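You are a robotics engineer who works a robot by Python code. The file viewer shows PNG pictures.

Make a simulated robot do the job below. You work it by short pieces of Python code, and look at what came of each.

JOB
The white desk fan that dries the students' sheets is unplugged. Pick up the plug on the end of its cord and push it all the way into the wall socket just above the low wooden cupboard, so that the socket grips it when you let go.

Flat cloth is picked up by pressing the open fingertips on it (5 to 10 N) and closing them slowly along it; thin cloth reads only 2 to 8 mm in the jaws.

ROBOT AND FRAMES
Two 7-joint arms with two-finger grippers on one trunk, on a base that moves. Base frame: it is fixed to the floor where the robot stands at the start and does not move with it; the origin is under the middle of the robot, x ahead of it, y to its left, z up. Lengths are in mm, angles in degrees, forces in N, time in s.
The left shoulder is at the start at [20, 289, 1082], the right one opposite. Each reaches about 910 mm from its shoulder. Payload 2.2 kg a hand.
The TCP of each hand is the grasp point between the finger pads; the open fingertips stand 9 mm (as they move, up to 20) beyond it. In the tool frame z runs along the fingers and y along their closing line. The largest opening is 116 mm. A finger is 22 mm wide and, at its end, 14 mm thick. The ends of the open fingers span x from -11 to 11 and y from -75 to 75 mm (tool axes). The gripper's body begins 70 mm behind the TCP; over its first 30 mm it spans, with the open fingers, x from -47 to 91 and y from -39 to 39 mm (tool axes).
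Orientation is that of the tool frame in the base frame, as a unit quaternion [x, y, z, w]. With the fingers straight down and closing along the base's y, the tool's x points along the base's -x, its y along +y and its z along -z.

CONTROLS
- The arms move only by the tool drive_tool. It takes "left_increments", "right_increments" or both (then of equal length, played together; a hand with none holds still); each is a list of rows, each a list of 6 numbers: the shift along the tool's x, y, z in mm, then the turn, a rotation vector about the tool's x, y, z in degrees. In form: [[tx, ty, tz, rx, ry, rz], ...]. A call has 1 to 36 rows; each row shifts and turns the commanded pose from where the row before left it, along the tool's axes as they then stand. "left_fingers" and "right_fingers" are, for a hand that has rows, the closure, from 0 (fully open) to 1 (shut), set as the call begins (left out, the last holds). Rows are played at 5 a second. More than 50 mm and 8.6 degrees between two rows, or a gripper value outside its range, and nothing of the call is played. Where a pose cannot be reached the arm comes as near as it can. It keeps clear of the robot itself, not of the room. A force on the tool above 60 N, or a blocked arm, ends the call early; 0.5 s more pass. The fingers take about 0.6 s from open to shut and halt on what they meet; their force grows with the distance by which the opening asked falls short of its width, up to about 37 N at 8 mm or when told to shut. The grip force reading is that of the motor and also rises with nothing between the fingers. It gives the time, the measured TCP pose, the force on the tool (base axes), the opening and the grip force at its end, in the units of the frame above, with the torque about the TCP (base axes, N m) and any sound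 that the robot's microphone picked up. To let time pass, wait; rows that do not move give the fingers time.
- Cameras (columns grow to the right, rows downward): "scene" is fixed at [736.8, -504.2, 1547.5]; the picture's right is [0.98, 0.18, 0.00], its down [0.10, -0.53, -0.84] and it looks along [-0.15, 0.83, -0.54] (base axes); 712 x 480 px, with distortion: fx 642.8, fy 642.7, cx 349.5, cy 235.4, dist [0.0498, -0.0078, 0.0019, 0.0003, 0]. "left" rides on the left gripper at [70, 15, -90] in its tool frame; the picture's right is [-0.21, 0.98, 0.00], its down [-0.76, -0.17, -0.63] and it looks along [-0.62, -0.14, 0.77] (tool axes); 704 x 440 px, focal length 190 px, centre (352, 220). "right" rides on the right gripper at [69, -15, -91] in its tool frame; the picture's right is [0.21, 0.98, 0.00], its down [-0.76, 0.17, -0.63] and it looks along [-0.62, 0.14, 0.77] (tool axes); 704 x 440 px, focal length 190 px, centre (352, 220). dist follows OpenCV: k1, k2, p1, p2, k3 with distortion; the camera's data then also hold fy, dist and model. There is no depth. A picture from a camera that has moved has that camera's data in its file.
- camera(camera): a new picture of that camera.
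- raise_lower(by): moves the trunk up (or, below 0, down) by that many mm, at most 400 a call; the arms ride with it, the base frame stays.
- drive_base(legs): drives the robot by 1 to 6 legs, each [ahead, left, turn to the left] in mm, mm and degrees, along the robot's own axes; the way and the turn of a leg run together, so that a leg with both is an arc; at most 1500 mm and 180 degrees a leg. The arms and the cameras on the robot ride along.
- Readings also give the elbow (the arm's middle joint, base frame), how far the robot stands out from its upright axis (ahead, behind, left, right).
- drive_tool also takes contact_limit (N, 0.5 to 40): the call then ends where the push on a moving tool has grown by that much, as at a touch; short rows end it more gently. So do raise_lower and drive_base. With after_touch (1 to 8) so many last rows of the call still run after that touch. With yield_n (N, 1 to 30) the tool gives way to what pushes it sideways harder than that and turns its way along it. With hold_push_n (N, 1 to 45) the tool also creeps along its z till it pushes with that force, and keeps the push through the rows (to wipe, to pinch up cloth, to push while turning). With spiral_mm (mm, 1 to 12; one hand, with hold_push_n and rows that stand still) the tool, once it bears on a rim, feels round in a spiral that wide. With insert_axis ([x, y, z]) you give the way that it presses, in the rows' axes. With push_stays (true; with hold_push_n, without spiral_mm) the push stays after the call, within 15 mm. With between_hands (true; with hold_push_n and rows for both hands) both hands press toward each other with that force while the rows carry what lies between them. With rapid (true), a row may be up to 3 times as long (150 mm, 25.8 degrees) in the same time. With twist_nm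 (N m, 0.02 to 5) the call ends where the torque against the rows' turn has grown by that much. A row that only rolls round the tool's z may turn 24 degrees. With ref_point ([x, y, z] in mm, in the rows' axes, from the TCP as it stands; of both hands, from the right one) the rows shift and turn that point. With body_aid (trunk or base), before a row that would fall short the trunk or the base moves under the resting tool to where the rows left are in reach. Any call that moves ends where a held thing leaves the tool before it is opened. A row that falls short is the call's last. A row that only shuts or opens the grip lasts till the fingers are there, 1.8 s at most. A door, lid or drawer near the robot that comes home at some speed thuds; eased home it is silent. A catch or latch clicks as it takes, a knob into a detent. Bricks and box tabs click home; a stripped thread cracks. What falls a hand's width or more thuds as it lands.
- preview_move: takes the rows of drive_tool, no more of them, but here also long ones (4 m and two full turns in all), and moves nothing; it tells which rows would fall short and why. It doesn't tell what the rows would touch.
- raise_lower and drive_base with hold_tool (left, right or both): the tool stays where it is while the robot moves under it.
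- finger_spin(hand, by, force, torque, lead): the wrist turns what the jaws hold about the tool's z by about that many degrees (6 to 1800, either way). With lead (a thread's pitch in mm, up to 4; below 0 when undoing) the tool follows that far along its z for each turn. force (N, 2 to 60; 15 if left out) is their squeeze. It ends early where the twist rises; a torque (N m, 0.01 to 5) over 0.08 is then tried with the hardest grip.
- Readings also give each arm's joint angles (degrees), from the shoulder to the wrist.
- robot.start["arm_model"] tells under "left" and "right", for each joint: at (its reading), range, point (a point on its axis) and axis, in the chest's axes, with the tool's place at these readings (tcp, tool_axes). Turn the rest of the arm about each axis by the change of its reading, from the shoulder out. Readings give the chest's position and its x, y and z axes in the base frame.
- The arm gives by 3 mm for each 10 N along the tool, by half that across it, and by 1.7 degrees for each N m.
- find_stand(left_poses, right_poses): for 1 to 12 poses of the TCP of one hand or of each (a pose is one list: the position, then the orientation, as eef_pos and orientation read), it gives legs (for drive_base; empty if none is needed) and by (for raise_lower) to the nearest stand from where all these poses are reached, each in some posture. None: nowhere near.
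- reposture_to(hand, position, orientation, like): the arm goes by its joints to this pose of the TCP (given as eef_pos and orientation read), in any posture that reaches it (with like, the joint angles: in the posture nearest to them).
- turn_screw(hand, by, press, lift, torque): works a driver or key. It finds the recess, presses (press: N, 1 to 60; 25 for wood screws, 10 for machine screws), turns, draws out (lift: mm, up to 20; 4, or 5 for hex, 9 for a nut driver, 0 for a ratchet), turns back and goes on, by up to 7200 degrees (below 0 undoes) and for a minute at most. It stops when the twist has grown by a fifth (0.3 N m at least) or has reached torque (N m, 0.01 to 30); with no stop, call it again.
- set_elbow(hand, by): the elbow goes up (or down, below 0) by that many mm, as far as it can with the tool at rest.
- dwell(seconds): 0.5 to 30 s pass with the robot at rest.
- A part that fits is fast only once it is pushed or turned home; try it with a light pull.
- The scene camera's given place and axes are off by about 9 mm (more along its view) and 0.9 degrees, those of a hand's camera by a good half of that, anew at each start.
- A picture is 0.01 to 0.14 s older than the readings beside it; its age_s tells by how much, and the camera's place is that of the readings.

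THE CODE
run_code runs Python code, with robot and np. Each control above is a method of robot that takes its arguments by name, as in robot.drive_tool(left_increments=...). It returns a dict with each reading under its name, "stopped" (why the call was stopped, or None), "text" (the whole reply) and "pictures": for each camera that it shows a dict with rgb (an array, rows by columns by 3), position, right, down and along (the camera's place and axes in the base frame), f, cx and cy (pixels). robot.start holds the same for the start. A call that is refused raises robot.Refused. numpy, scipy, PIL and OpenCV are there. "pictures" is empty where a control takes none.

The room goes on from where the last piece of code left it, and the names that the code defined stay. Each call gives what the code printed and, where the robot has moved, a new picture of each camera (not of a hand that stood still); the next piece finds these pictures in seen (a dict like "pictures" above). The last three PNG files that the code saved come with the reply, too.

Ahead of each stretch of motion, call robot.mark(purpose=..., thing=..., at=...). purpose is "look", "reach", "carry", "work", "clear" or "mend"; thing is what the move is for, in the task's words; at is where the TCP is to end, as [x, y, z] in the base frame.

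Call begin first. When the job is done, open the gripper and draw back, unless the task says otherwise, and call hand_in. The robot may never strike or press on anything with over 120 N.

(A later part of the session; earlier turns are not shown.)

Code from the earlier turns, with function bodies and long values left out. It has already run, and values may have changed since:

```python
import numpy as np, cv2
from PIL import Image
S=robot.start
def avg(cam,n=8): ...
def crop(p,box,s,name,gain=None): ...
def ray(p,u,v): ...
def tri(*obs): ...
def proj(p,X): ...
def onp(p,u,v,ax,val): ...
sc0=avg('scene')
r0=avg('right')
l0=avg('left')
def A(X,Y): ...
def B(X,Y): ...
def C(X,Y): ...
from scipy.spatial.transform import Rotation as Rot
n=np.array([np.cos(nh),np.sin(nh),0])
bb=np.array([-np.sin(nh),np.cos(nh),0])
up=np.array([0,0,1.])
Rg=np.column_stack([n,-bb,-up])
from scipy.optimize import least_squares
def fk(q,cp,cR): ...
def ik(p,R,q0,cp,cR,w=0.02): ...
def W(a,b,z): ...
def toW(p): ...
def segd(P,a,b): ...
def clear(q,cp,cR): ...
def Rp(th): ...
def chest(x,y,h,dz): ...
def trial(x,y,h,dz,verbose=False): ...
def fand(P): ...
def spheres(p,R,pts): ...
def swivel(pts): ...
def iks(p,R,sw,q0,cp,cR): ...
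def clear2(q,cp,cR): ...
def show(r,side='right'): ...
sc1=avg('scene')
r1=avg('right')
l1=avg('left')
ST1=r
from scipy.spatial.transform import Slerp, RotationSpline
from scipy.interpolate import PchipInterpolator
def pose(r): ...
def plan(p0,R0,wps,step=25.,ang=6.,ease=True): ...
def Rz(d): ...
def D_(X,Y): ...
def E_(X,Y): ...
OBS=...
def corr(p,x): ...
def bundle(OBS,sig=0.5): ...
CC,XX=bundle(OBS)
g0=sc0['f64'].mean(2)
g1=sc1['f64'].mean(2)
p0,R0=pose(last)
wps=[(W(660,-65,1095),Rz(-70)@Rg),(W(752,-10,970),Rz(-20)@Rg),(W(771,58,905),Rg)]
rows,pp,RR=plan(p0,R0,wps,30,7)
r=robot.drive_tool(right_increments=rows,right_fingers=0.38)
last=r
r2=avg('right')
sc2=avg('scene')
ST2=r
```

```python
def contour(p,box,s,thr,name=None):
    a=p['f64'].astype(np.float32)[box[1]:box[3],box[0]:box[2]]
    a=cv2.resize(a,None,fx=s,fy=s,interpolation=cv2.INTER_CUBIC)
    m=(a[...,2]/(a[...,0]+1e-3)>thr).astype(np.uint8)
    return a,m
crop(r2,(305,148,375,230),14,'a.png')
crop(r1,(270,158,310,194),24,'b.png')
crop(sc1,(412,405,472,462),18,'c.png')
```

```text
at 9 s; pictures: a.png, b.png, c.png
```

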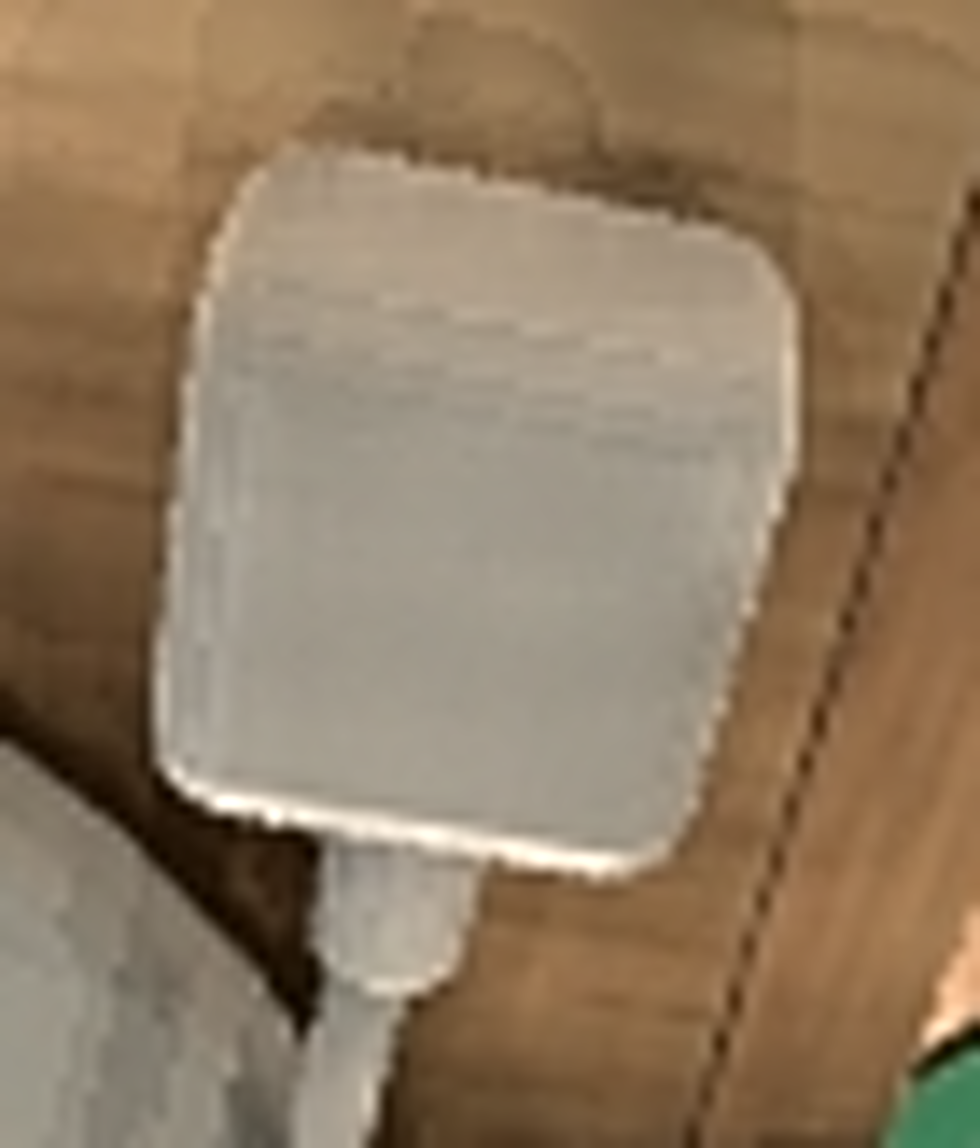

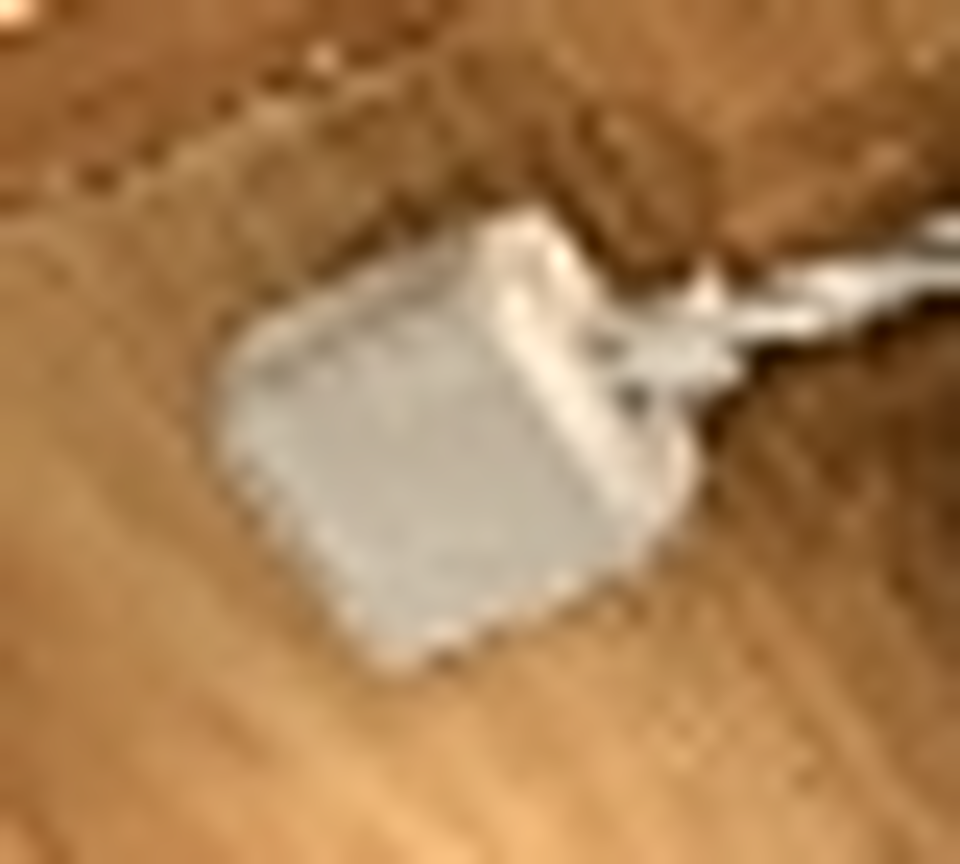

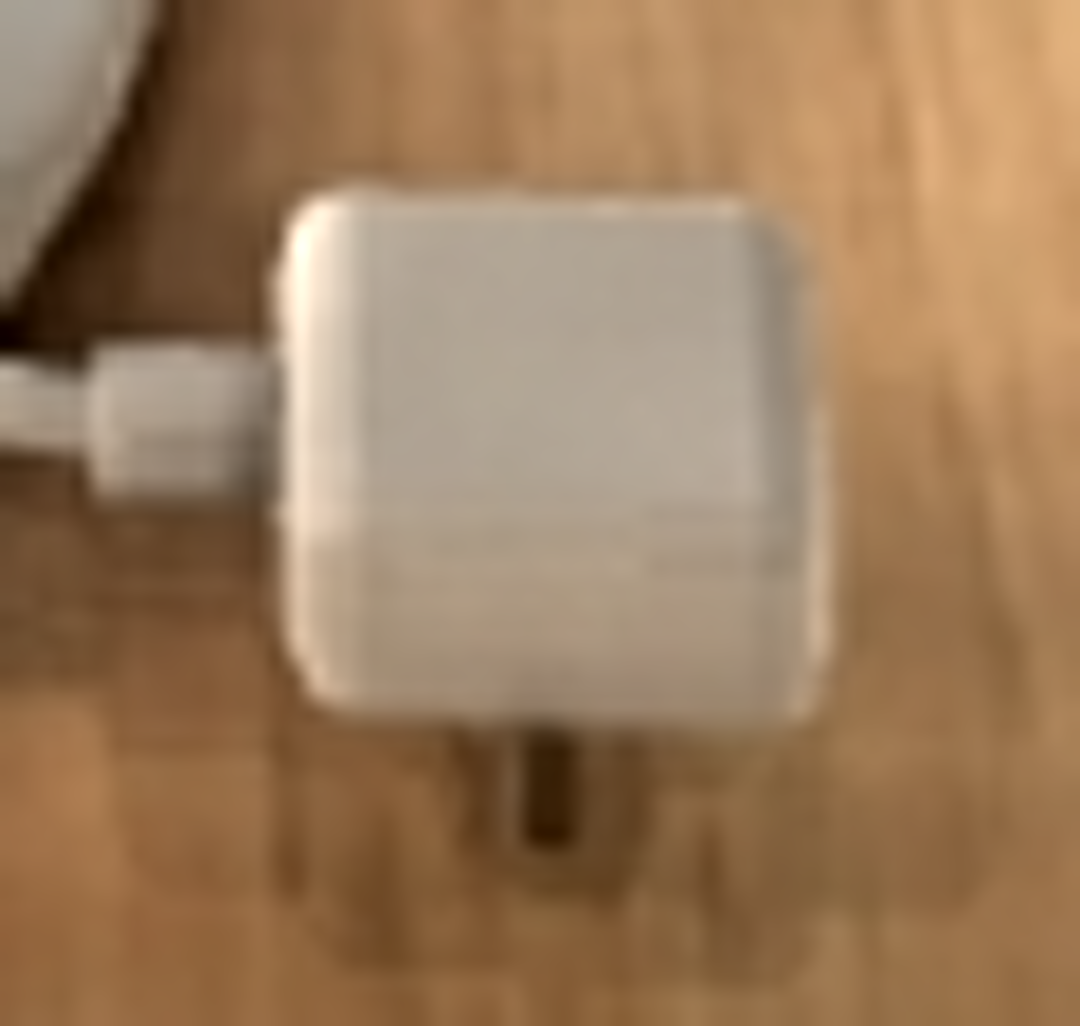

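```python
crop(r2,(245,165,305,250),12,'a.png')
crop(r2,(380,188,440,270),12,'b.png')
crop(r2,(150,0,460,320),4,'c.png')
```

```text
at 9 s; pictures: a.png, b.png, c.png
```

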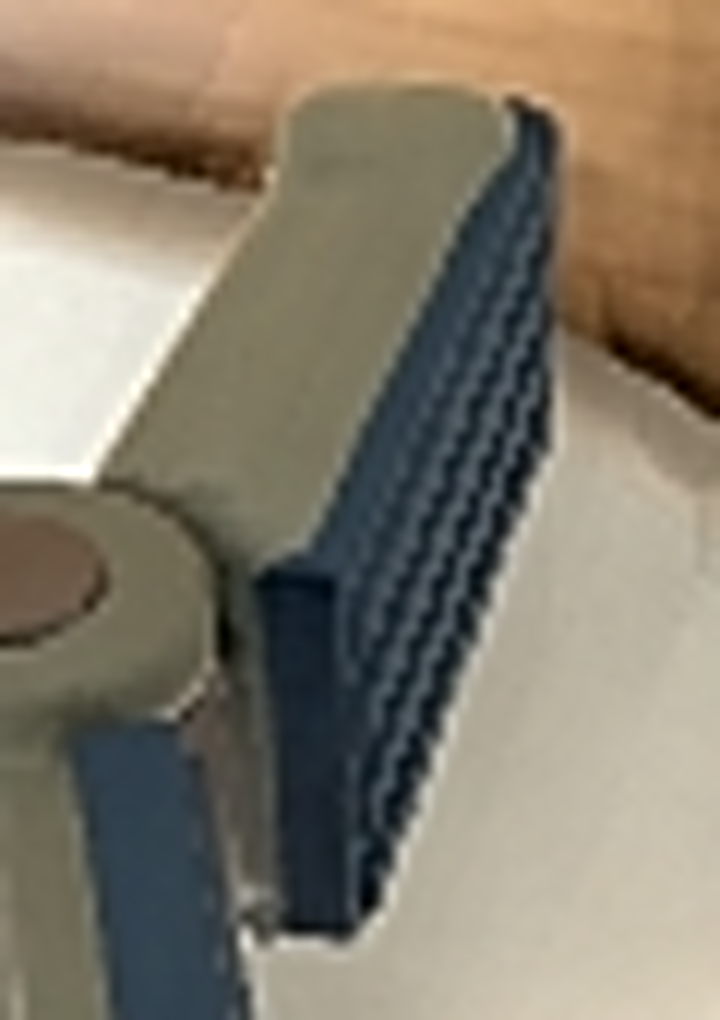

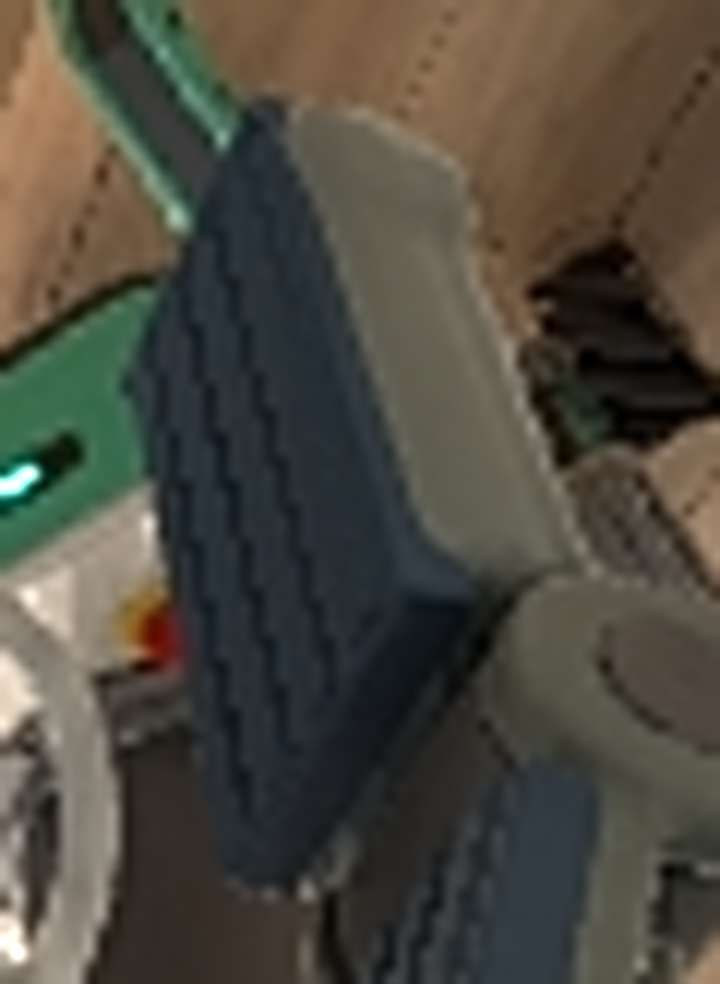

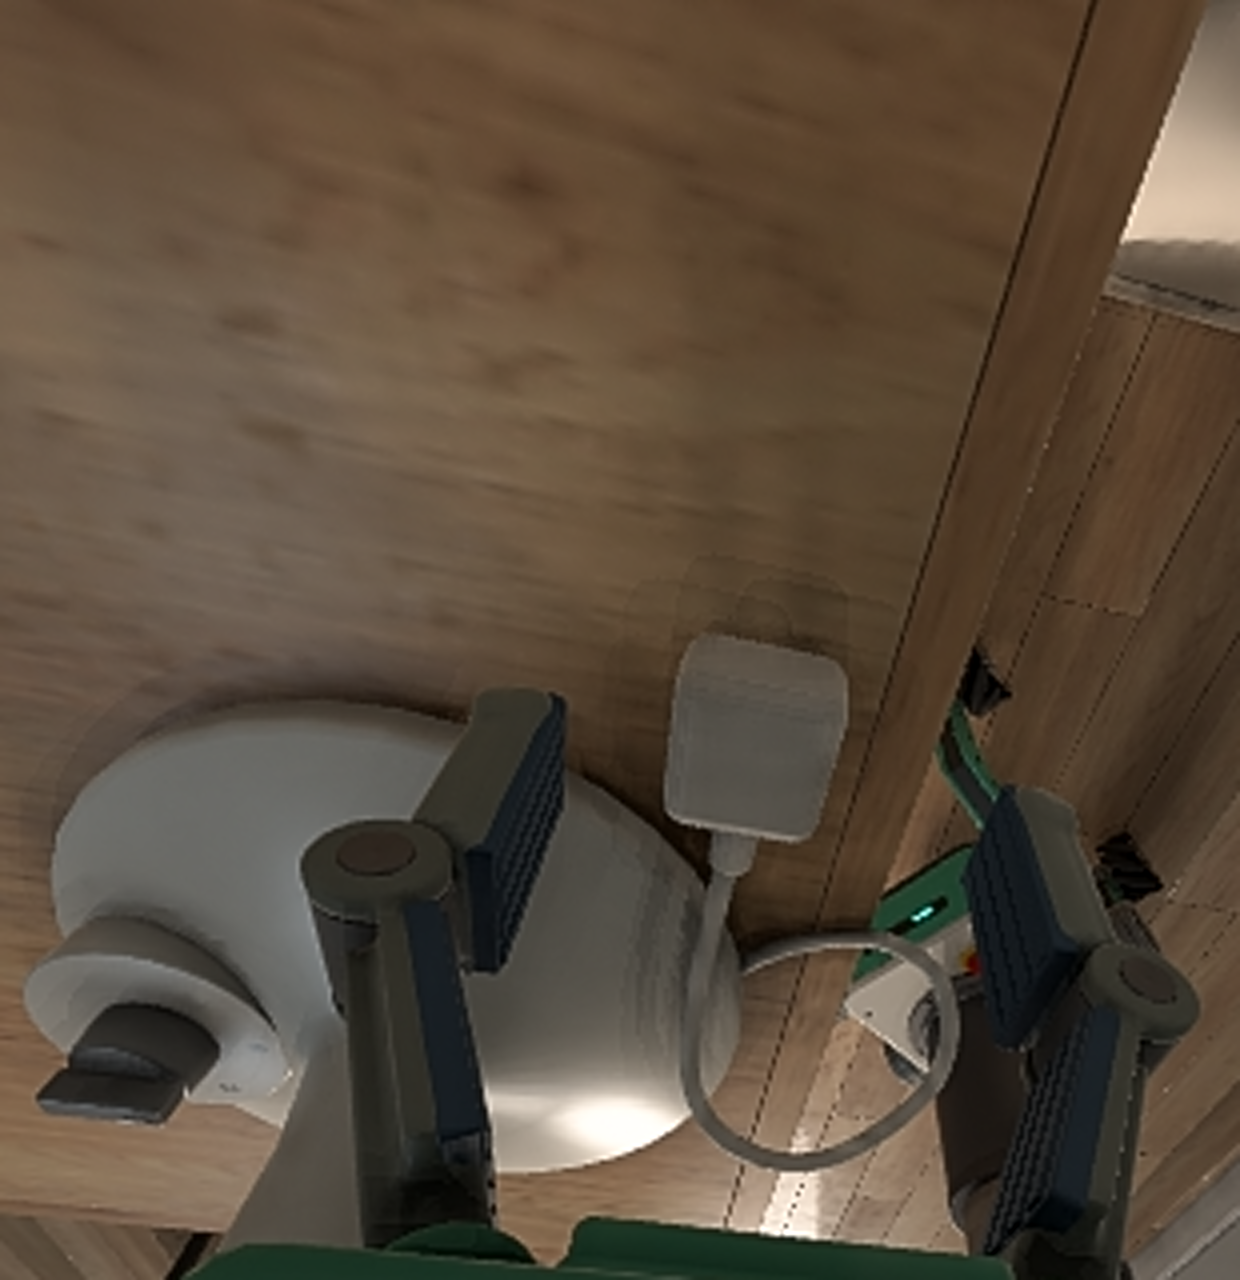

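```python
from scipy.spatial import ConvexHull
def px(box,s,L): return np.array([[box[0]+(X+.5)/s-.5,box[1]+(Y+.5)/s-.5] for X,Y in L])
def projN(p,X):
    d=np.array(X,float)-p['position'];z=d@p['along'];x=d@p['right']/z;y=d@p['down']/z
    if 'dist' in p:
        k1,k2,p1,p2,k3=p['dist'];r2_=x*x+y*y;s=1+k1*r2_+k2*r2_**2
        x,y=x*s+2*p1*x*y+p2*(r2_+2*x*x),y*s+p1*(r2_+2*y*y)+2*p2*x*y
    return np.stack([p['cx']+p['f']*x,p['cy']+p.get('fy',p['f'])*y],-1)
k=np.arange(160)+.5;ph=np.arccos(1-2*k/160);tt=np.pi*(1+5**.5)*k
SPH=np.vstack([np.c_[np.cos(tt)*np.sin(ph),np.sin(tt)*np.sin(ph),np.cos(ph)],np.eye(3),-np.eye(3)])
SG=np.array([[i,j,k] for i in(-1,1) for j in(-1,1) for k in(-1,1)])
def rbox(c,R,dim,rad): return (SG[:,None,:]*(np.array(dim)/2-rad)+rad*SPH[None]).reshape(-1,3)@R.T+c
def sild(p,P,uv):
    h=ConvexHull(projN(p,P));return (uv@h.equations[:,:2].T+h.equations[:,2]).max(1)
SIL=[(r2,px((305,148),14,[(400,158),(550,190),(700,222),(778,272),(800,360),(790,490),(745,630),(700,780),(655,866),(560,872),(260,823),(170,785),(152,690),(170,500),(195,320),(235,205),(290,146)])),
(r1,px((270,158),24,[(300,303),(420,242),(535,205),(590,280),(700,460),(650,560),(520,622),(400,675),(300,570),(215,440),(222,365)])),
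(sc1,px((412,405),18,[(400,190),(560,194),(720,198),(800,245),(822,350),(833,520),(828,670),(790,726),(650,726),(400,719),(315,700),(280,600),(275,280),(300,205)]))]
PADL=px((245,165),12,[(558,108),(552,440),(338,580),(362,942)]);PADR=px((380,188),12,[(248,100),(122,385),(402,590),(232,895)])
SEAM=[(r2,px((150,0),4,[(1035,5),(965,425),(890,675),(818,935),(725,1210)]))]
pT,RT=pose(ST2)
def cost(x,keys,ret=False):
    C_=dict(zip('srl',x[:18].reshape(3,6)));b=x[18:26];pad=x[26:30];X=x[30:].reshape(-1,3);res=[]
    for k,Xk in zip(keys,X):
        for p,u,v in OBS[k]: res+=list((proj(corr(p,C_[p['name']]),Xk)-[u,v])/0.6)
    res+=list(C_['s']/[5,5,8,.55,.55,.55])+list(C_['r']/[3,3,4,.35,.35,.35])+list(C_['l']/[3,3,4,.35,.35,.35])
    P=rbox(b[:3],Rz(b[3]),b[4:7],b[7])
    for p,uv in SIL: res+=list(sild(corr(p,C_[p['name']]),P,uv)/0.4)
    hw,zt,zb,hy=pad;c=corr(r2,C_['r'])
    rp=[]
    for sgn,uv in ((-1,PADL),(1,PADR)):
        Q=np.array([[hw,sgn*hy,zt],[-hw,sgn*hy,zt],[hw,sgn*hy,zb],[-hw,sgn*hy,zb]])@RT.T+pT
        rp+=list((projN(c,Q)-uv).ravel()/0.6)
    res+=rp+[(hy-35.3)/0.7,(hw-11)/0.7]
    if ret: print(np.round(rp,1))
    return np.array(res)
keys=list(k for k in OBS if k!='plug')
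x0=np.r_[CC['s'],CC['r'],CC['l'],762,134,829,5,42,36,24,4,11,16,-20,35.3,np.array([XX[k] for k in keys]).ravel()]
s=least_squares(cost,x0,args=(keys,),loss='soft_l1',diff_step=None,x_scale=1.0,max_nfev=40)
x=s.x;cost(x,keys,True)
print('cams',x[:18].reshape(3,6).round(2));print('box',x[18:26].round(1),toW(x[18:21]).round(1));print('pad',x[26:30].round(1),'rms',np.sqrt(np.mean(s.fun**2)))
XX=dict(zip(keys,x[30:].reshape(-1,3)));CC=dict(zip('srl',x[:18].reshape(3,6)));BOX=x[18:26];XFIT=x
for k in keys: print(k,toW(XX[k]).round(1))
cov=np.linalg.inv(s.jac.T@s.jac);print('sd',np.sqrt(np.diag(cov))[6:30].round(2))
print('seam',[toW(onp(corr(r2,CC['r']),*q,2,800)).round(1) for q in SEAM[0][1]])
print('pin foot',toW(onp(corr(sc1,CC['s']),*px((412,405),18,[(550,852)])[0],2,800)))
```

```text
[ 1.4  2.6  1.   1.8 -0.7  0.1 -1.5  0.5 -1.8  0.1 -1.7 -0.6  1.7 -1.1
  0.4 -1.8]
cams [[ 2.450e+00  8.700e-01  2.245e+01  8.800e-01 -7.000e-02 -1.100e-01]
 [ 2.410e+00 -1.460e+00 -1.330e+00 -2.100e-01  5.900e-01  2.000e-02]
 [-1.550e+00  7.900e-01 -1.650e+00 -6.800e-01  9.000e-02  7.000e-02]]
box [752.  132.  845.3   5.4  40.3  36.3  23.9   5.9] [761.   61.9 845.3]
pad [ 11.   24.8 -16.2  37.5] rms 0.9151411195774959
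p1 [429.6  12.8 812.5]
p2 [430.4  28.5 815.4]
p3 [892.4  16.  808.1]
p4 [891.6  32.3 811.3]
p5 [425.9 441.5 815.8]
p6 [411.7  13.9 811.2]
far [889.2 887.8 810.5]
knot [772.4 312.4 816.6]
h1 [893.1  71.1 924.9]
h2 [893.1  51.7 925. ]
knob [627.1 215.1 861. ]
sd [0.41 2.41 2.57 0.23 0.1  0.14 2.74 2.59 3.26 0.28 0.26 0.22 0.98 0.41
 3.12 0.61 0.54 0.41 1.05 0.58 0.32 3.65 3.31 0.8 ]
seam [array([887.3,  36.4, 800. ]), array([824.9,  26.7, 800. ]), array([764. ,  26.5, 800. ]), array([664.2,  24.1, 800. ]), array([463.1,  27.8, 800. ])]
pin foot [764.42081208  63.36088745 800.        ]
at 9 s; pictures: none, as the robot has not moved
```

```python
def go(wps,step=25,ang=6,ease=True,**kw):
    global last
    p0,R0=pose(last);rows,pp,RR=plan(p0,R0,wps,step,ang,ease)
    r=robot.drive_tool(right_increments=rows,**kw);last=r;show(r);return r
tgt=W(759,62,873)
robot.mark(purpose='reach',thing='plug',at=[float(x) for x in tgt])
r=go([(tgt,Rg)],step=12)
r3=avg('right');r3['name']='r';ST3=r
crop(r3,(295,130,385,240),10,'a.png')
```

```text
stopped: None
  clock 9.9
  right_eef_pos [752.2, 131.9, 872.7]
  right_orientation [0.999, 0.047, 0.001, 0.002]
  right_wrist_force [0.3, -0.2, 0.2]
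  right_moment [-0.01, -0.01, 0.02]
  right_width 70.6
  right_gripper_force 0.0
  right_joint angles [116.8, 17.7, 36.1, 69.9, -45.7, -62.9, -97.3]
  right_elbow [716.9, -180.7, 1218.2]
  robot x, y, heading [212.2, -283.9, 59.5]
  chest position [214.5, -281.8, 1080.5]
  trunk travel left (down, up) [-225.0, 265.0]
  wall frame [761.2  61.9 872.7]
at 10 s; pictures: scene, right, a.png
```

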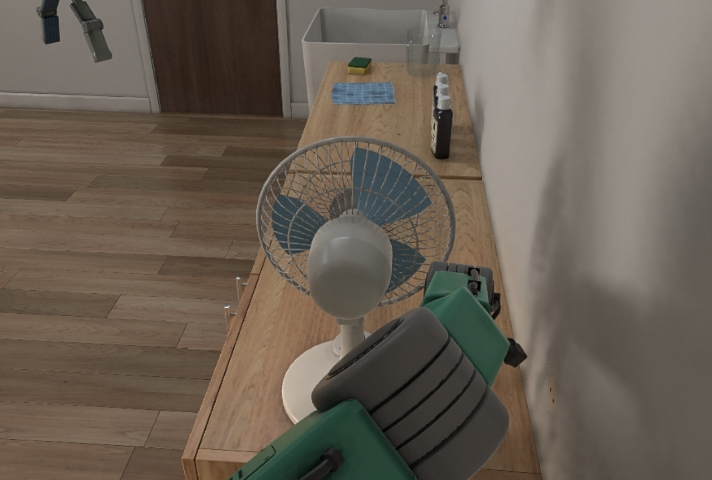

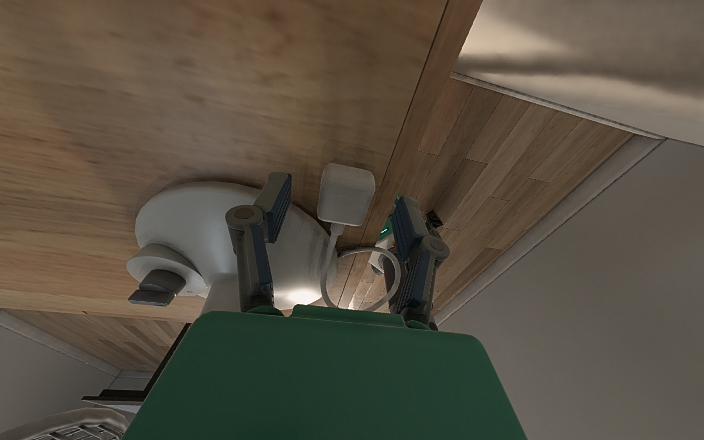

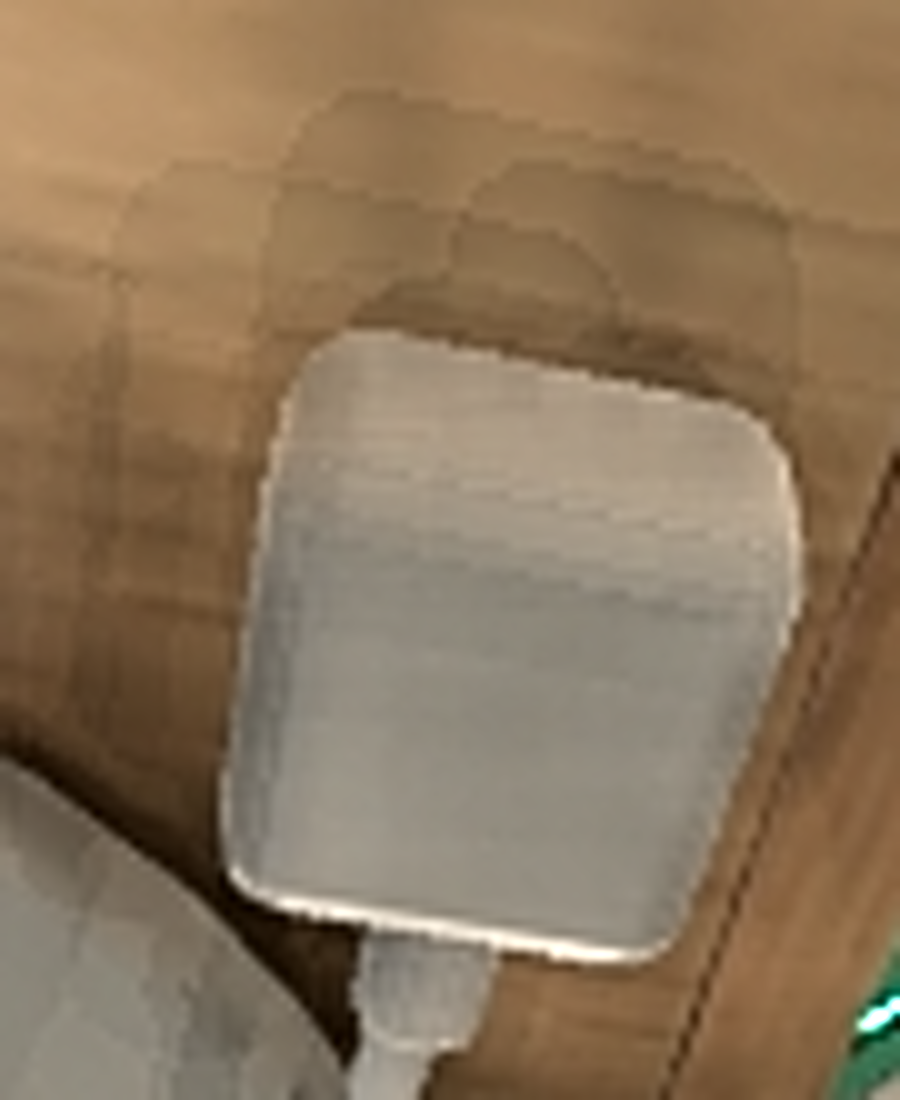

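```python
SIL.append((r3,px((295,130),10,[(370,329),(480,348),(600,374),(720,402),(775,437),(802,520),(798,610),(755,730),(710,850),(668,943),(620,966),(540,955),(310,920),(245,897),(222,820),(235,680),(255,530),(285,400),(320,348)])))
def fitbox(sils,cc,b0,fixdim=None):
    def f(b):
        P=rbox(b[:3],Rz(b[3]),b[4:7],b[7]);res=[sild(corr(p,cc[p['name']]),P,uv) for p,uv in sils]
        if fixdim is not None: res.append((b[4:8]-fixdim)*10)
        return np.concatenate(res)
    s=least_squares(f,b0);print(toW(s.x[:3]).round(1),s.x[3:].round(1),'rms',np.sqrt(np.mean(s.fun**2)).round(2));return s.x
Z={'r':np.zeros(6),'s':np.zeros(6)}
fitbox([SIL[0],SIL[3]],Z,BOX);fitbox([SIL[0],SIL[3]],CC,BOX)
def tablez(pa,pb,cc,zs):
    pa_,pb_=corr(pa,cc),corr(pb,cc);out=[]
    aa,bb_=np.meshgrid(np.arange(790,860,1.),np.arange(100,260,1.))
    for z in zs:
        P=aa[...,None]*n+bb_[...,None]*bb+z*up;im=[]
        for p in (pa_,pb_):
            uv=projN(p,P).astype(np.float32);g=cv2.remap(p['f64'].mean(2).astype(np.float32),uv[...,0],uv[...,1],cv2.INTER_CUBIC)
            im.append(cv2.GaussianBlur(g,(0,0),1.5)-cv2.GaussianBlur(g,(0,0),8))
        out.append(np.corrcoef(im[0].ravel(),im[1].ravel())[0,1])
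    i=int(np.argmax(out));return zs[i],round(out[i],3)
print(tablez(r2,r3,Z['r'],np.arange(780,830)),tablez(r2,r3,CC['r'],np.arange(780,830)))
s=least_squares(cost,XFIT,args=(keys,),loss='soft_l1',max_nfev=40)
x=s.x;cost(x,keys,True)
print('cams',x[:18].reshape(3,6).round(2).tolist());print('box',x[18:26].round(1),toW(x[18:21]).round(1));print('pad',x[26:30].round(1),'rms',np.sqrt(np.mean(s.fun**2)))
for k,X in zip(keys,x[30:].reshape(-1,3)): print(k,toW(X).round(1))
for p,st in ((r0,S),(r1,ST1),(r2,ST2),(r3,ST3)):
    a,b=pose(st);print((b.T@(p['position']-a)).round(1),(b.T@p['along']).round(3))
```

```text
[752.   65.4 833. ] [ 4.7 44.5 39.5 25.6  6.9] rms 0.28
[752.1  61.4 829.6] [ 5.  45.6 40.6 26.4  7.1] rms 0.35
(np.int64(780), np.float64(-0.077)) (np.int64(780), np.float64(-0.078))
[ 1.   2.7  0.6  1.8 -1.4  0.1 -2.2  0.6 -2.6  0.  -2.3 -0.7  1.  -1.1
 -0.1 -1.8]
cams [[2.55, 1.22, 21.62, 0.89, -0.09, 0.04], [2.55, -0.54, -1.38, -0.03, 0.62, 0.06], [-1.69, 0.66, -1.78, -0.63, 0.07, 0.08]]
box [751.2 132.2 843.8   6.   40.8  36.7  23.4   6. ] [760.2  62.3 843.8]
pad [ 10.9  24.  -17.   37.3] rms 1.1458192643409086
p1 [428.6  12.5 813. ]
p2 [429.5  28.1 816.1]
p3 [891.4  15.5 807.8]
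p4 [890.8  31.6 810.5]
p5 [425.2 440.8 816.9]
p6 [410.8  13.6 811.8]
far [889.4 888.7 809.2]
knot [771.9 312.3 815.9]
h1 [892.9  71.3 923.4]
h2 [892.8  51.9 923.5]
knob [626.3 214.9 861.6]
[ 70.5 -15.8 -90.9] [-0.618  0.135  0.774]
[ 67.8 -14.9 -91.2] [-0.617  0.132  0.776]
[ 72.2 -14.3 -90.8] [-0.617  0.135  0.775]
[ 71.4 -15.  -89.9] [-0.618  0.134  0.774]
at 10 s; pictures: none, as the robot has not moved
```

```python
def ortho(p,cc,z,ar=(720,900),br=(0,420),s=2):
    aa,bb_=np.meshgrid(np.arange(ar[0],ar[1],1/s),np.arange(br[0],br[1],1/s),indexing='ij')
    P=aa[...,None]*n+bb_[...,None]*bb+z*up
    uv=projN(corr(p,cc),P).astype(np.float32)
    g=cv2.remap(p['f64'].mean(2).astype(np.float32),uv[...,0].copy(),uv[...,1].copy(),cv2.INTER_CUBIC)
    g=np.log(g.clip(5));return g-cv2.GaussianBlur(g,(0,0),12*s)
ims=[ortho(r2,Z['r'],808),ortho(r3,Z['r'],808),ortho(sc1,Z['s'],808),ortho(r1,Z['r'],808)]
Image.fromarray(np.clip(np.vstack(ims)*600+128,0,255).astype(np.uint8)).save('a.png')
for i in range(3):
    rr=robot.camera(camera='right');p=rr['pictures']['right'];print(p['position'],p['along'],{k:v for k,v in rr.items() if k not in('pictures',)})
print(seen['right']['position'],ST3['pictures']['right']['position'] if ST3['pictures'] else None)
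```

```text
[821.7 153.9 962.7] [-0.6013 -0.1945 -0.775 ] {'stopped': None, 'text': 'taken', 'taken': ''}
[821.7 153.9 962.7] [-0.6013 -0.1945 -0.775 ] {'stopped': None, 'text': 'taken', 'taken': ''}
[821.7 153.9 962.7] [-0.6013 -0.1945 -0.775 ] {'stopped': None, 'text': 'taken', 'taken': ''}
[821.7 153.9 962.7] None
at 10 s; pictures: a.png
```

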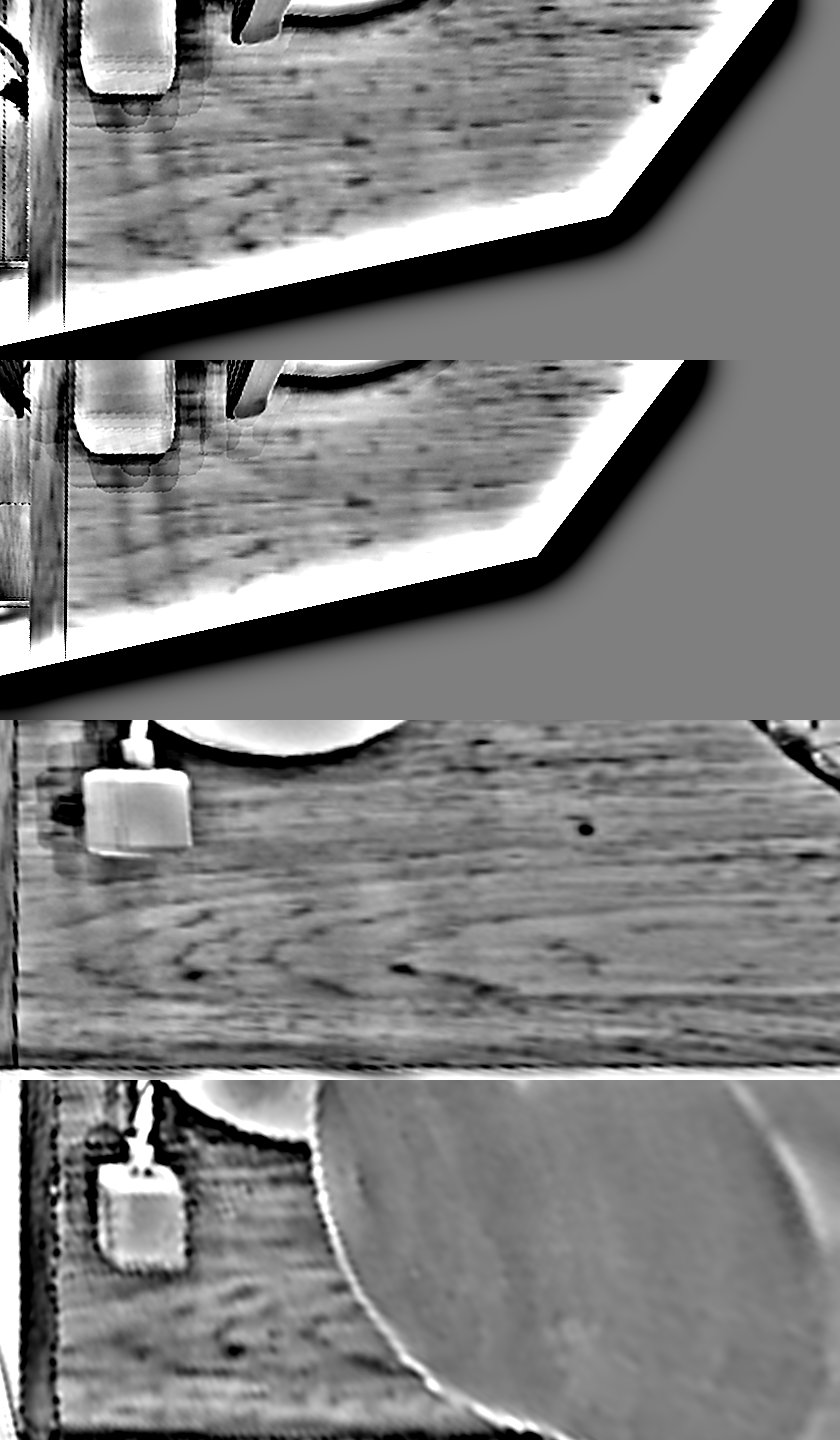

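```python
M=np.mean([pose(st)[1].T@np.column_stack([p['right'],p['down'],p['along']]) for p,st in ((r0,S),(r1,ST1),(r2,ST2),(r3,ST3))],0)
M=Rot.from_matrix(M).as_matrix();print(M.round(4))
TC={'position':np.array([69.3,-15,-90.8]),'right':M[:,0],'down':M[:,1],'along':M[:,2],'f':190.4,'cx':351.5,'cy':219.5,'name':'r'}
def fpad(x):
    c=corr(TC,x[:6]);hw,zt,zb,hy=x[6:];res=[]
    for sgn,uv in ((-1,PADL),(1,PADR)):
        Q=np.array([[hw,sgn*hy,zt],[-hw,sgn*hy,zt],[hw,sgn*hy,zb],[-hw,sgn*hy,zb]])
        res+=list((projN(c,Q)-uv).ravel()/0.6)
    return np.r_[res,x[:6]/[3,3,4,.35,.35,.35],(hy-35.5)/.7,(hw-11)/.7,(zt-18)/1.5]
s=least_squares(fpad,np.r_[np.zeros(6),11,18,-20,35.3]);print(s.x.round(2),s.fun.round(1))
TCC=corr(TC,s.x[:6]);print(TCC['position'])
def fitT(uv,cam,dims,b0=(0,0,30,0)):
    def f(b): return sild(cam,rbox(b[:3],Rz(b[3]),[dims[0],b[4],b[5]],b[6]),uv)
    s=least_squares(f,np.r_[b0,dims[1],dims[2],6]);return s.x.round(1),np.sqrt(np.mean(s.fun**2)).round(2)
for L in (40,42,44):
    print(L,'r2',fitT(SIL[0][1],TCC,(L,36,24),(0,0,65,0)),'r3',fitT(SIL[3][1],TCC,(L,36,24)))
print(toW(r3['position'])-toW(r2['position']))
print('scene only',[ (z,fitbox([SIL[2]],Z,np.r_[onp(sc1,442.5,430,2,z),5.3,42,37,24,6])) [0] for z in (835,)])
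```

```text
[[ 0.2133 -0.7569 -0.6178]
 [ 0.977   0.166   0.1339]
 [ 0.0012 -0.6321  0.7749]]
[  4.09  -0.9   -0.89  -0.49   0.23  -0.31  10.54  17.95 -20.75  35.53] [ 1.9  1.5  1.4  1.1 -1.  -0.6 -1.7 -0.1 -0.9  0.  -1.2 -0.4  1.8 -0.2
 -0.  -1.   1.4 -0.3 -0.2 -1.4  0.6 -0.9  0.  -0.7 -0. ]
[ 71.40729988 -11.27296133 -90.91434729]
40 r2 (array([-15.6,  -4.5,  61.9,   0.2,  36.6,  -0.9,   6.3]), np.float64(0.17)) r3 (array([-0.6, -0.3, 22.3,  0.1, 35.1, 21.9,  6.3]), np.float64(0.19))
42 r2 (array([ 29.3,  -8.1,  15.3,  -3.6, -16.8,  42.2,   0. ]), np.float64(5.52)) r3 (array([-4.2,  0.3, 27.9,  0.1, 36.9, 23. ,  6.6]), np.float64(0.19))
44 r2 (array([-24.3,  -3.8,  77.2,   0.2,  40.3,  -1. ,   6.9]), np.float64(0.17)) r3 (array([-7.8,  0.8, 33.6,  0.1, 38.6, 24.1,  6.9]), np.float64(0.19))
[-10.98898109   6.04088525 -34.6       ]
[  2339.3  12802.  -13953.3] [  7.3 893.9 802.2 512.  121.4] rms 0.13
scene only [835]
at 10 s; pictures: none, as the robot has not moved
```

```python
tgt=W(758.5,61.7,857.5)
robot.mark(purpose='reach',thing='plug',at=[float(x) for x in tgt])
p0,R0=pose(last);rows,_,_=plan(p0,R0,[(tgt,Rg)],8,6)
r=robot.drive_tool(right_increments=rows);last=r;show(r)
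r4=avg('right',4);r4['name']='r';ST4=r
r=robot.drive_tool(right_increments=[[0]*6],right_fingers=1.0);last=r;show(r);print(r['text'])
r5=avg('right');r5['name']='r';ST5=r
crop(r5,(270,140,430,290),7,'a.png')
```

```text
stopped: None
  clock 11.0
  right_eef_pos [749.3, 132.2, 857.5]
  right_orientation [0.999, 0.046, -0.001, -0.003]
  right_wrist_force [-0.1, -0.1, -0.5]
  right_moment [0.01, 0.01, -0.03]
  right_width 70.6
  right_gripper_force 0.0
  right_joint angles [115.8, 17.7, 35.6, 70.8, -46.1, -60.7, -96.8]
  right_elbow [715.1, -178.9, 1210.3]
  robot x, y, heading [212.2, -283.9, 59.5]
  chest position [214.5, -281.7, 1080.5]
  trunk travel left (down, up) [-225.0, 265.0]
  wall frame [758.3  62.4 857.5]
stopped: None
  clock 11.7
  right_eef_pos [749.5, 131.8, 857.6]
  right_orientation [0.999, 0.047, -0.002, -0.001]
  right_wrist_force [0.0, -0.4, 0.1]
  right_moment [-0.05, -0.01, 0.01]
  right_width 34.5
  right_gripper_force 36.9
  right_joint angles [115.8, 17.7, 35.6, 70.6, -46.0, -60.9, -96.9]
  right_elbow [717.7, -176.0, 1211.4]
  robot x, y, heading [212.2, -283.9, 59.5]
  chest position [214.3, -281.9, 1080.5]
  trunk travel left (down, up) [-225.0, 265.0]
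  wall frame [758.5  62.  857.6]
clock: 11.7
left_eef_pos: [181.7, 361.4, 1275.1]
left_orientation: [-0.498, 0.867, -0.001, 0.001]
left_wrist_force: [0.0, 0.2, -1.0]
left_mean force: [-0.11, 0.01, -0.22]
left_moment: [0.03, 0.0, 0.01]
left_width: 114.5
left_gripper_force: 0.1
left_joint angles: [152.0, 5.0, -2.4, 49.9, -3.3, -101.7, -5.2]
left_elbow: [42.8, 63.3, 1386.9]
right_eef_pos: [749.5, 131.8, 857.6]
right_orientation: [0.999, 0.047, -0.002, -0.001]
right_wrist_force: [0.0, -0.4, 0.1]
right_mean force: [-0.24, -0.17, 0.33]
right_moment: [-0.05, -0.01, 0.01]
right_width: 34.5
right_gripper_force: 36.9
right_joint angles: [115.8, 17.7, 35.6, 70.6, -46.0, -60.9, -96.9]
right_elbow: [717.7, -176.0, 1211.4]
right joints allow a turn about the tool's z of: [310.0, -80.0]
trunk travel left (down, up): [-225.0, 265.0]
robot x, y, heading: [212.2, -283.9, 59.5]
stands out: [711.0, 293.0, 428.0, 462.0]
chest position: [214.3, -281.9, 1080.5]
chest axes: [[0.5041, 0.8636, -0.0046], [-0.8636, 0.5041, -0.0001], [0.0022, 0.004, 1.0]]
at 12 s; pictures: scene, right, a.png
```

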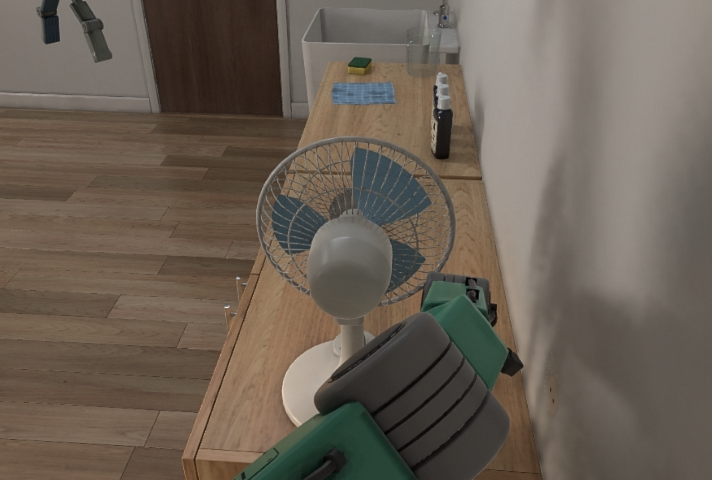

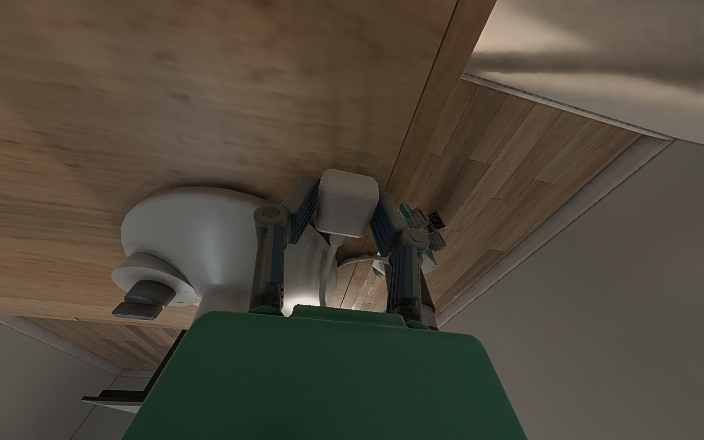

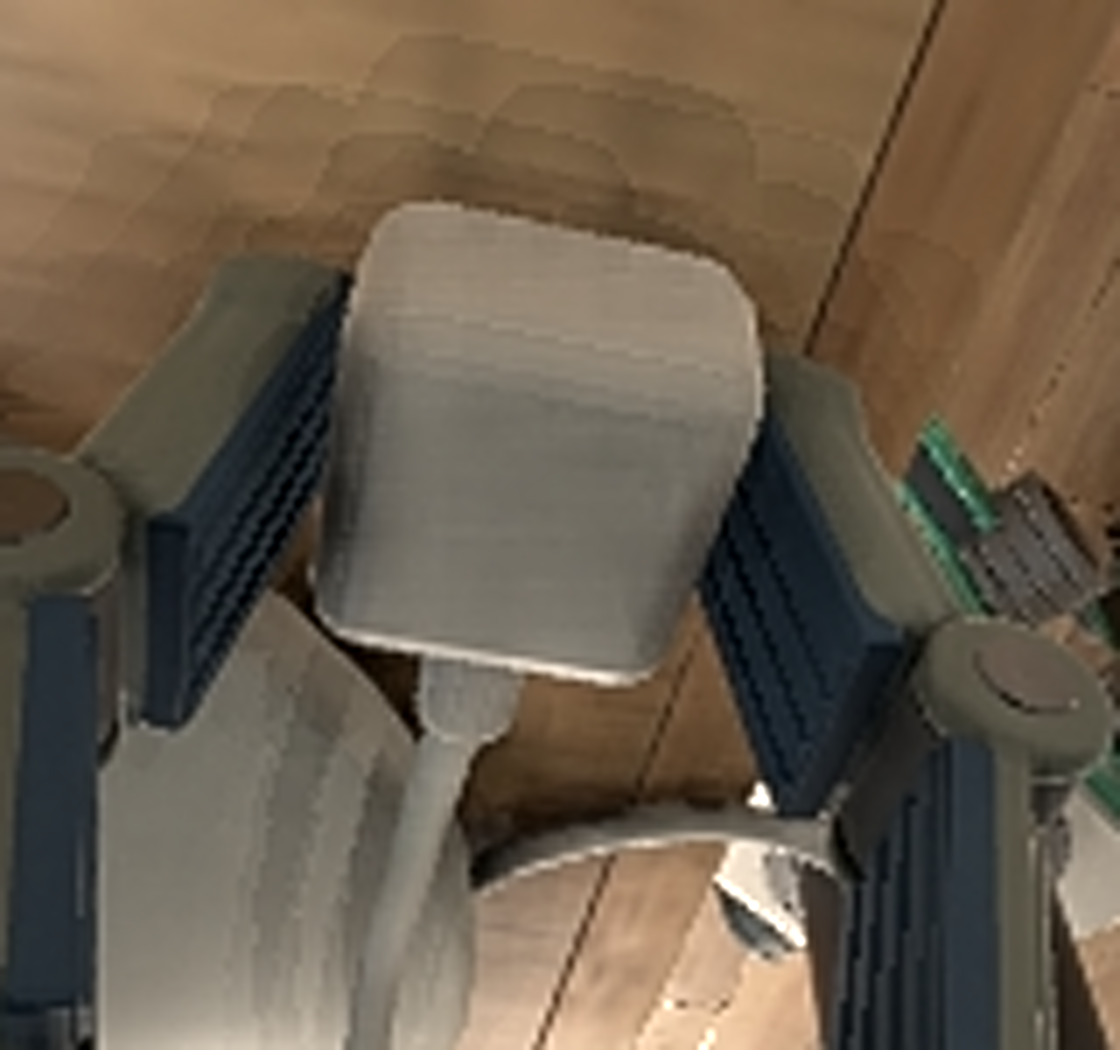

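```python
UV5=px((270,140),7,[(430,202),(520,217),(620,238),(700,256),(742,290),(762,360),(762,420),(735,490),(695,590),(655,668),(620,686),(560,679),(390,652),(335,637),(315,590),(326,480),(338,350),(360,260),(390,212)])
def fitH(uv,cam,Wd,b0=(0,0,12,0,0),H=None):
    def f(b):
        R=Rot.from_euler('zy',[b[3],b[4]],degrees=True).as_matrix()
        return np.r_[sild(cam,rbox(b[:3],R,[b[5],Wd,b[6]],b[7]),uv),(b[5]/Wd-41/36)*30,(b[6]/Wd-23/36)*30,b[4]*0.05]
    s=least_squares(f,np.r_[b0,41,23,6]);return s.x.round(1),np.sqrt(np.mean(s.fun**2)).round(2)
for Wd in (35,36,37,38): print(Wd,fitH(UV5,TCC,Wd))
# pad corners now
for nm,q,sg in (('L tip',(352,274),-1),('L base near',(186,524),-1),('L base far',(182,727),-1),('R base near',(868,645),1),('R base far',(785,812),1)):
    print(nm,onp(TCC,*px((270,140),7,[q])[0],0,10.5 if 'far' not in nm else -10.5))
# fan neck, from the views
cr=XFIT[6:12];cs=XFIT[:6]
print('neck base',toW(tri((corr(sc0,cs),*A(546,765)[1:]),(corr(r1,cr),*D_(603,585)[1:]),(corr(r0,cr),*B(470,580)[1:]))[0]))
crop(r2,(170,240,260,320),10,'a.png');crop(r5,(170,240,260,330),10,'b.png')
```

```text
35 (array([ 1.6, -0. ,  8.5, -0.4,  3. , 39.9, 22.6,  6.1]), np.float64(0.22))
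36 (array([-0.4,  0.3, 11.3, -0.4,  3. , 41.1, 23.3,  6.3]), np.float64(0.22))
37 (array([-2.4,  0.6, 14.2, -0.4,  3. , 42.2, 23.9,  6.5]), np.float64(0.22))
38 (array([-4.4,  0.9, 17. , -0.4,  3. , 43.4, 24.6,  6.7]), np.float64(0.22))
L tip [ 10.5 -18.5  19.6]
L base near [ 10.5 -24.9 -19.2]
L base far [-10.5 -24.5 -18.8]
R base near [ 10.5  24.5 -19.7]
R base far [-10.5  25.3 -18.2]
neck base [629.33571971 148.80407219 854.4       ]
at 12 s; pictures: a.png, b.png
```

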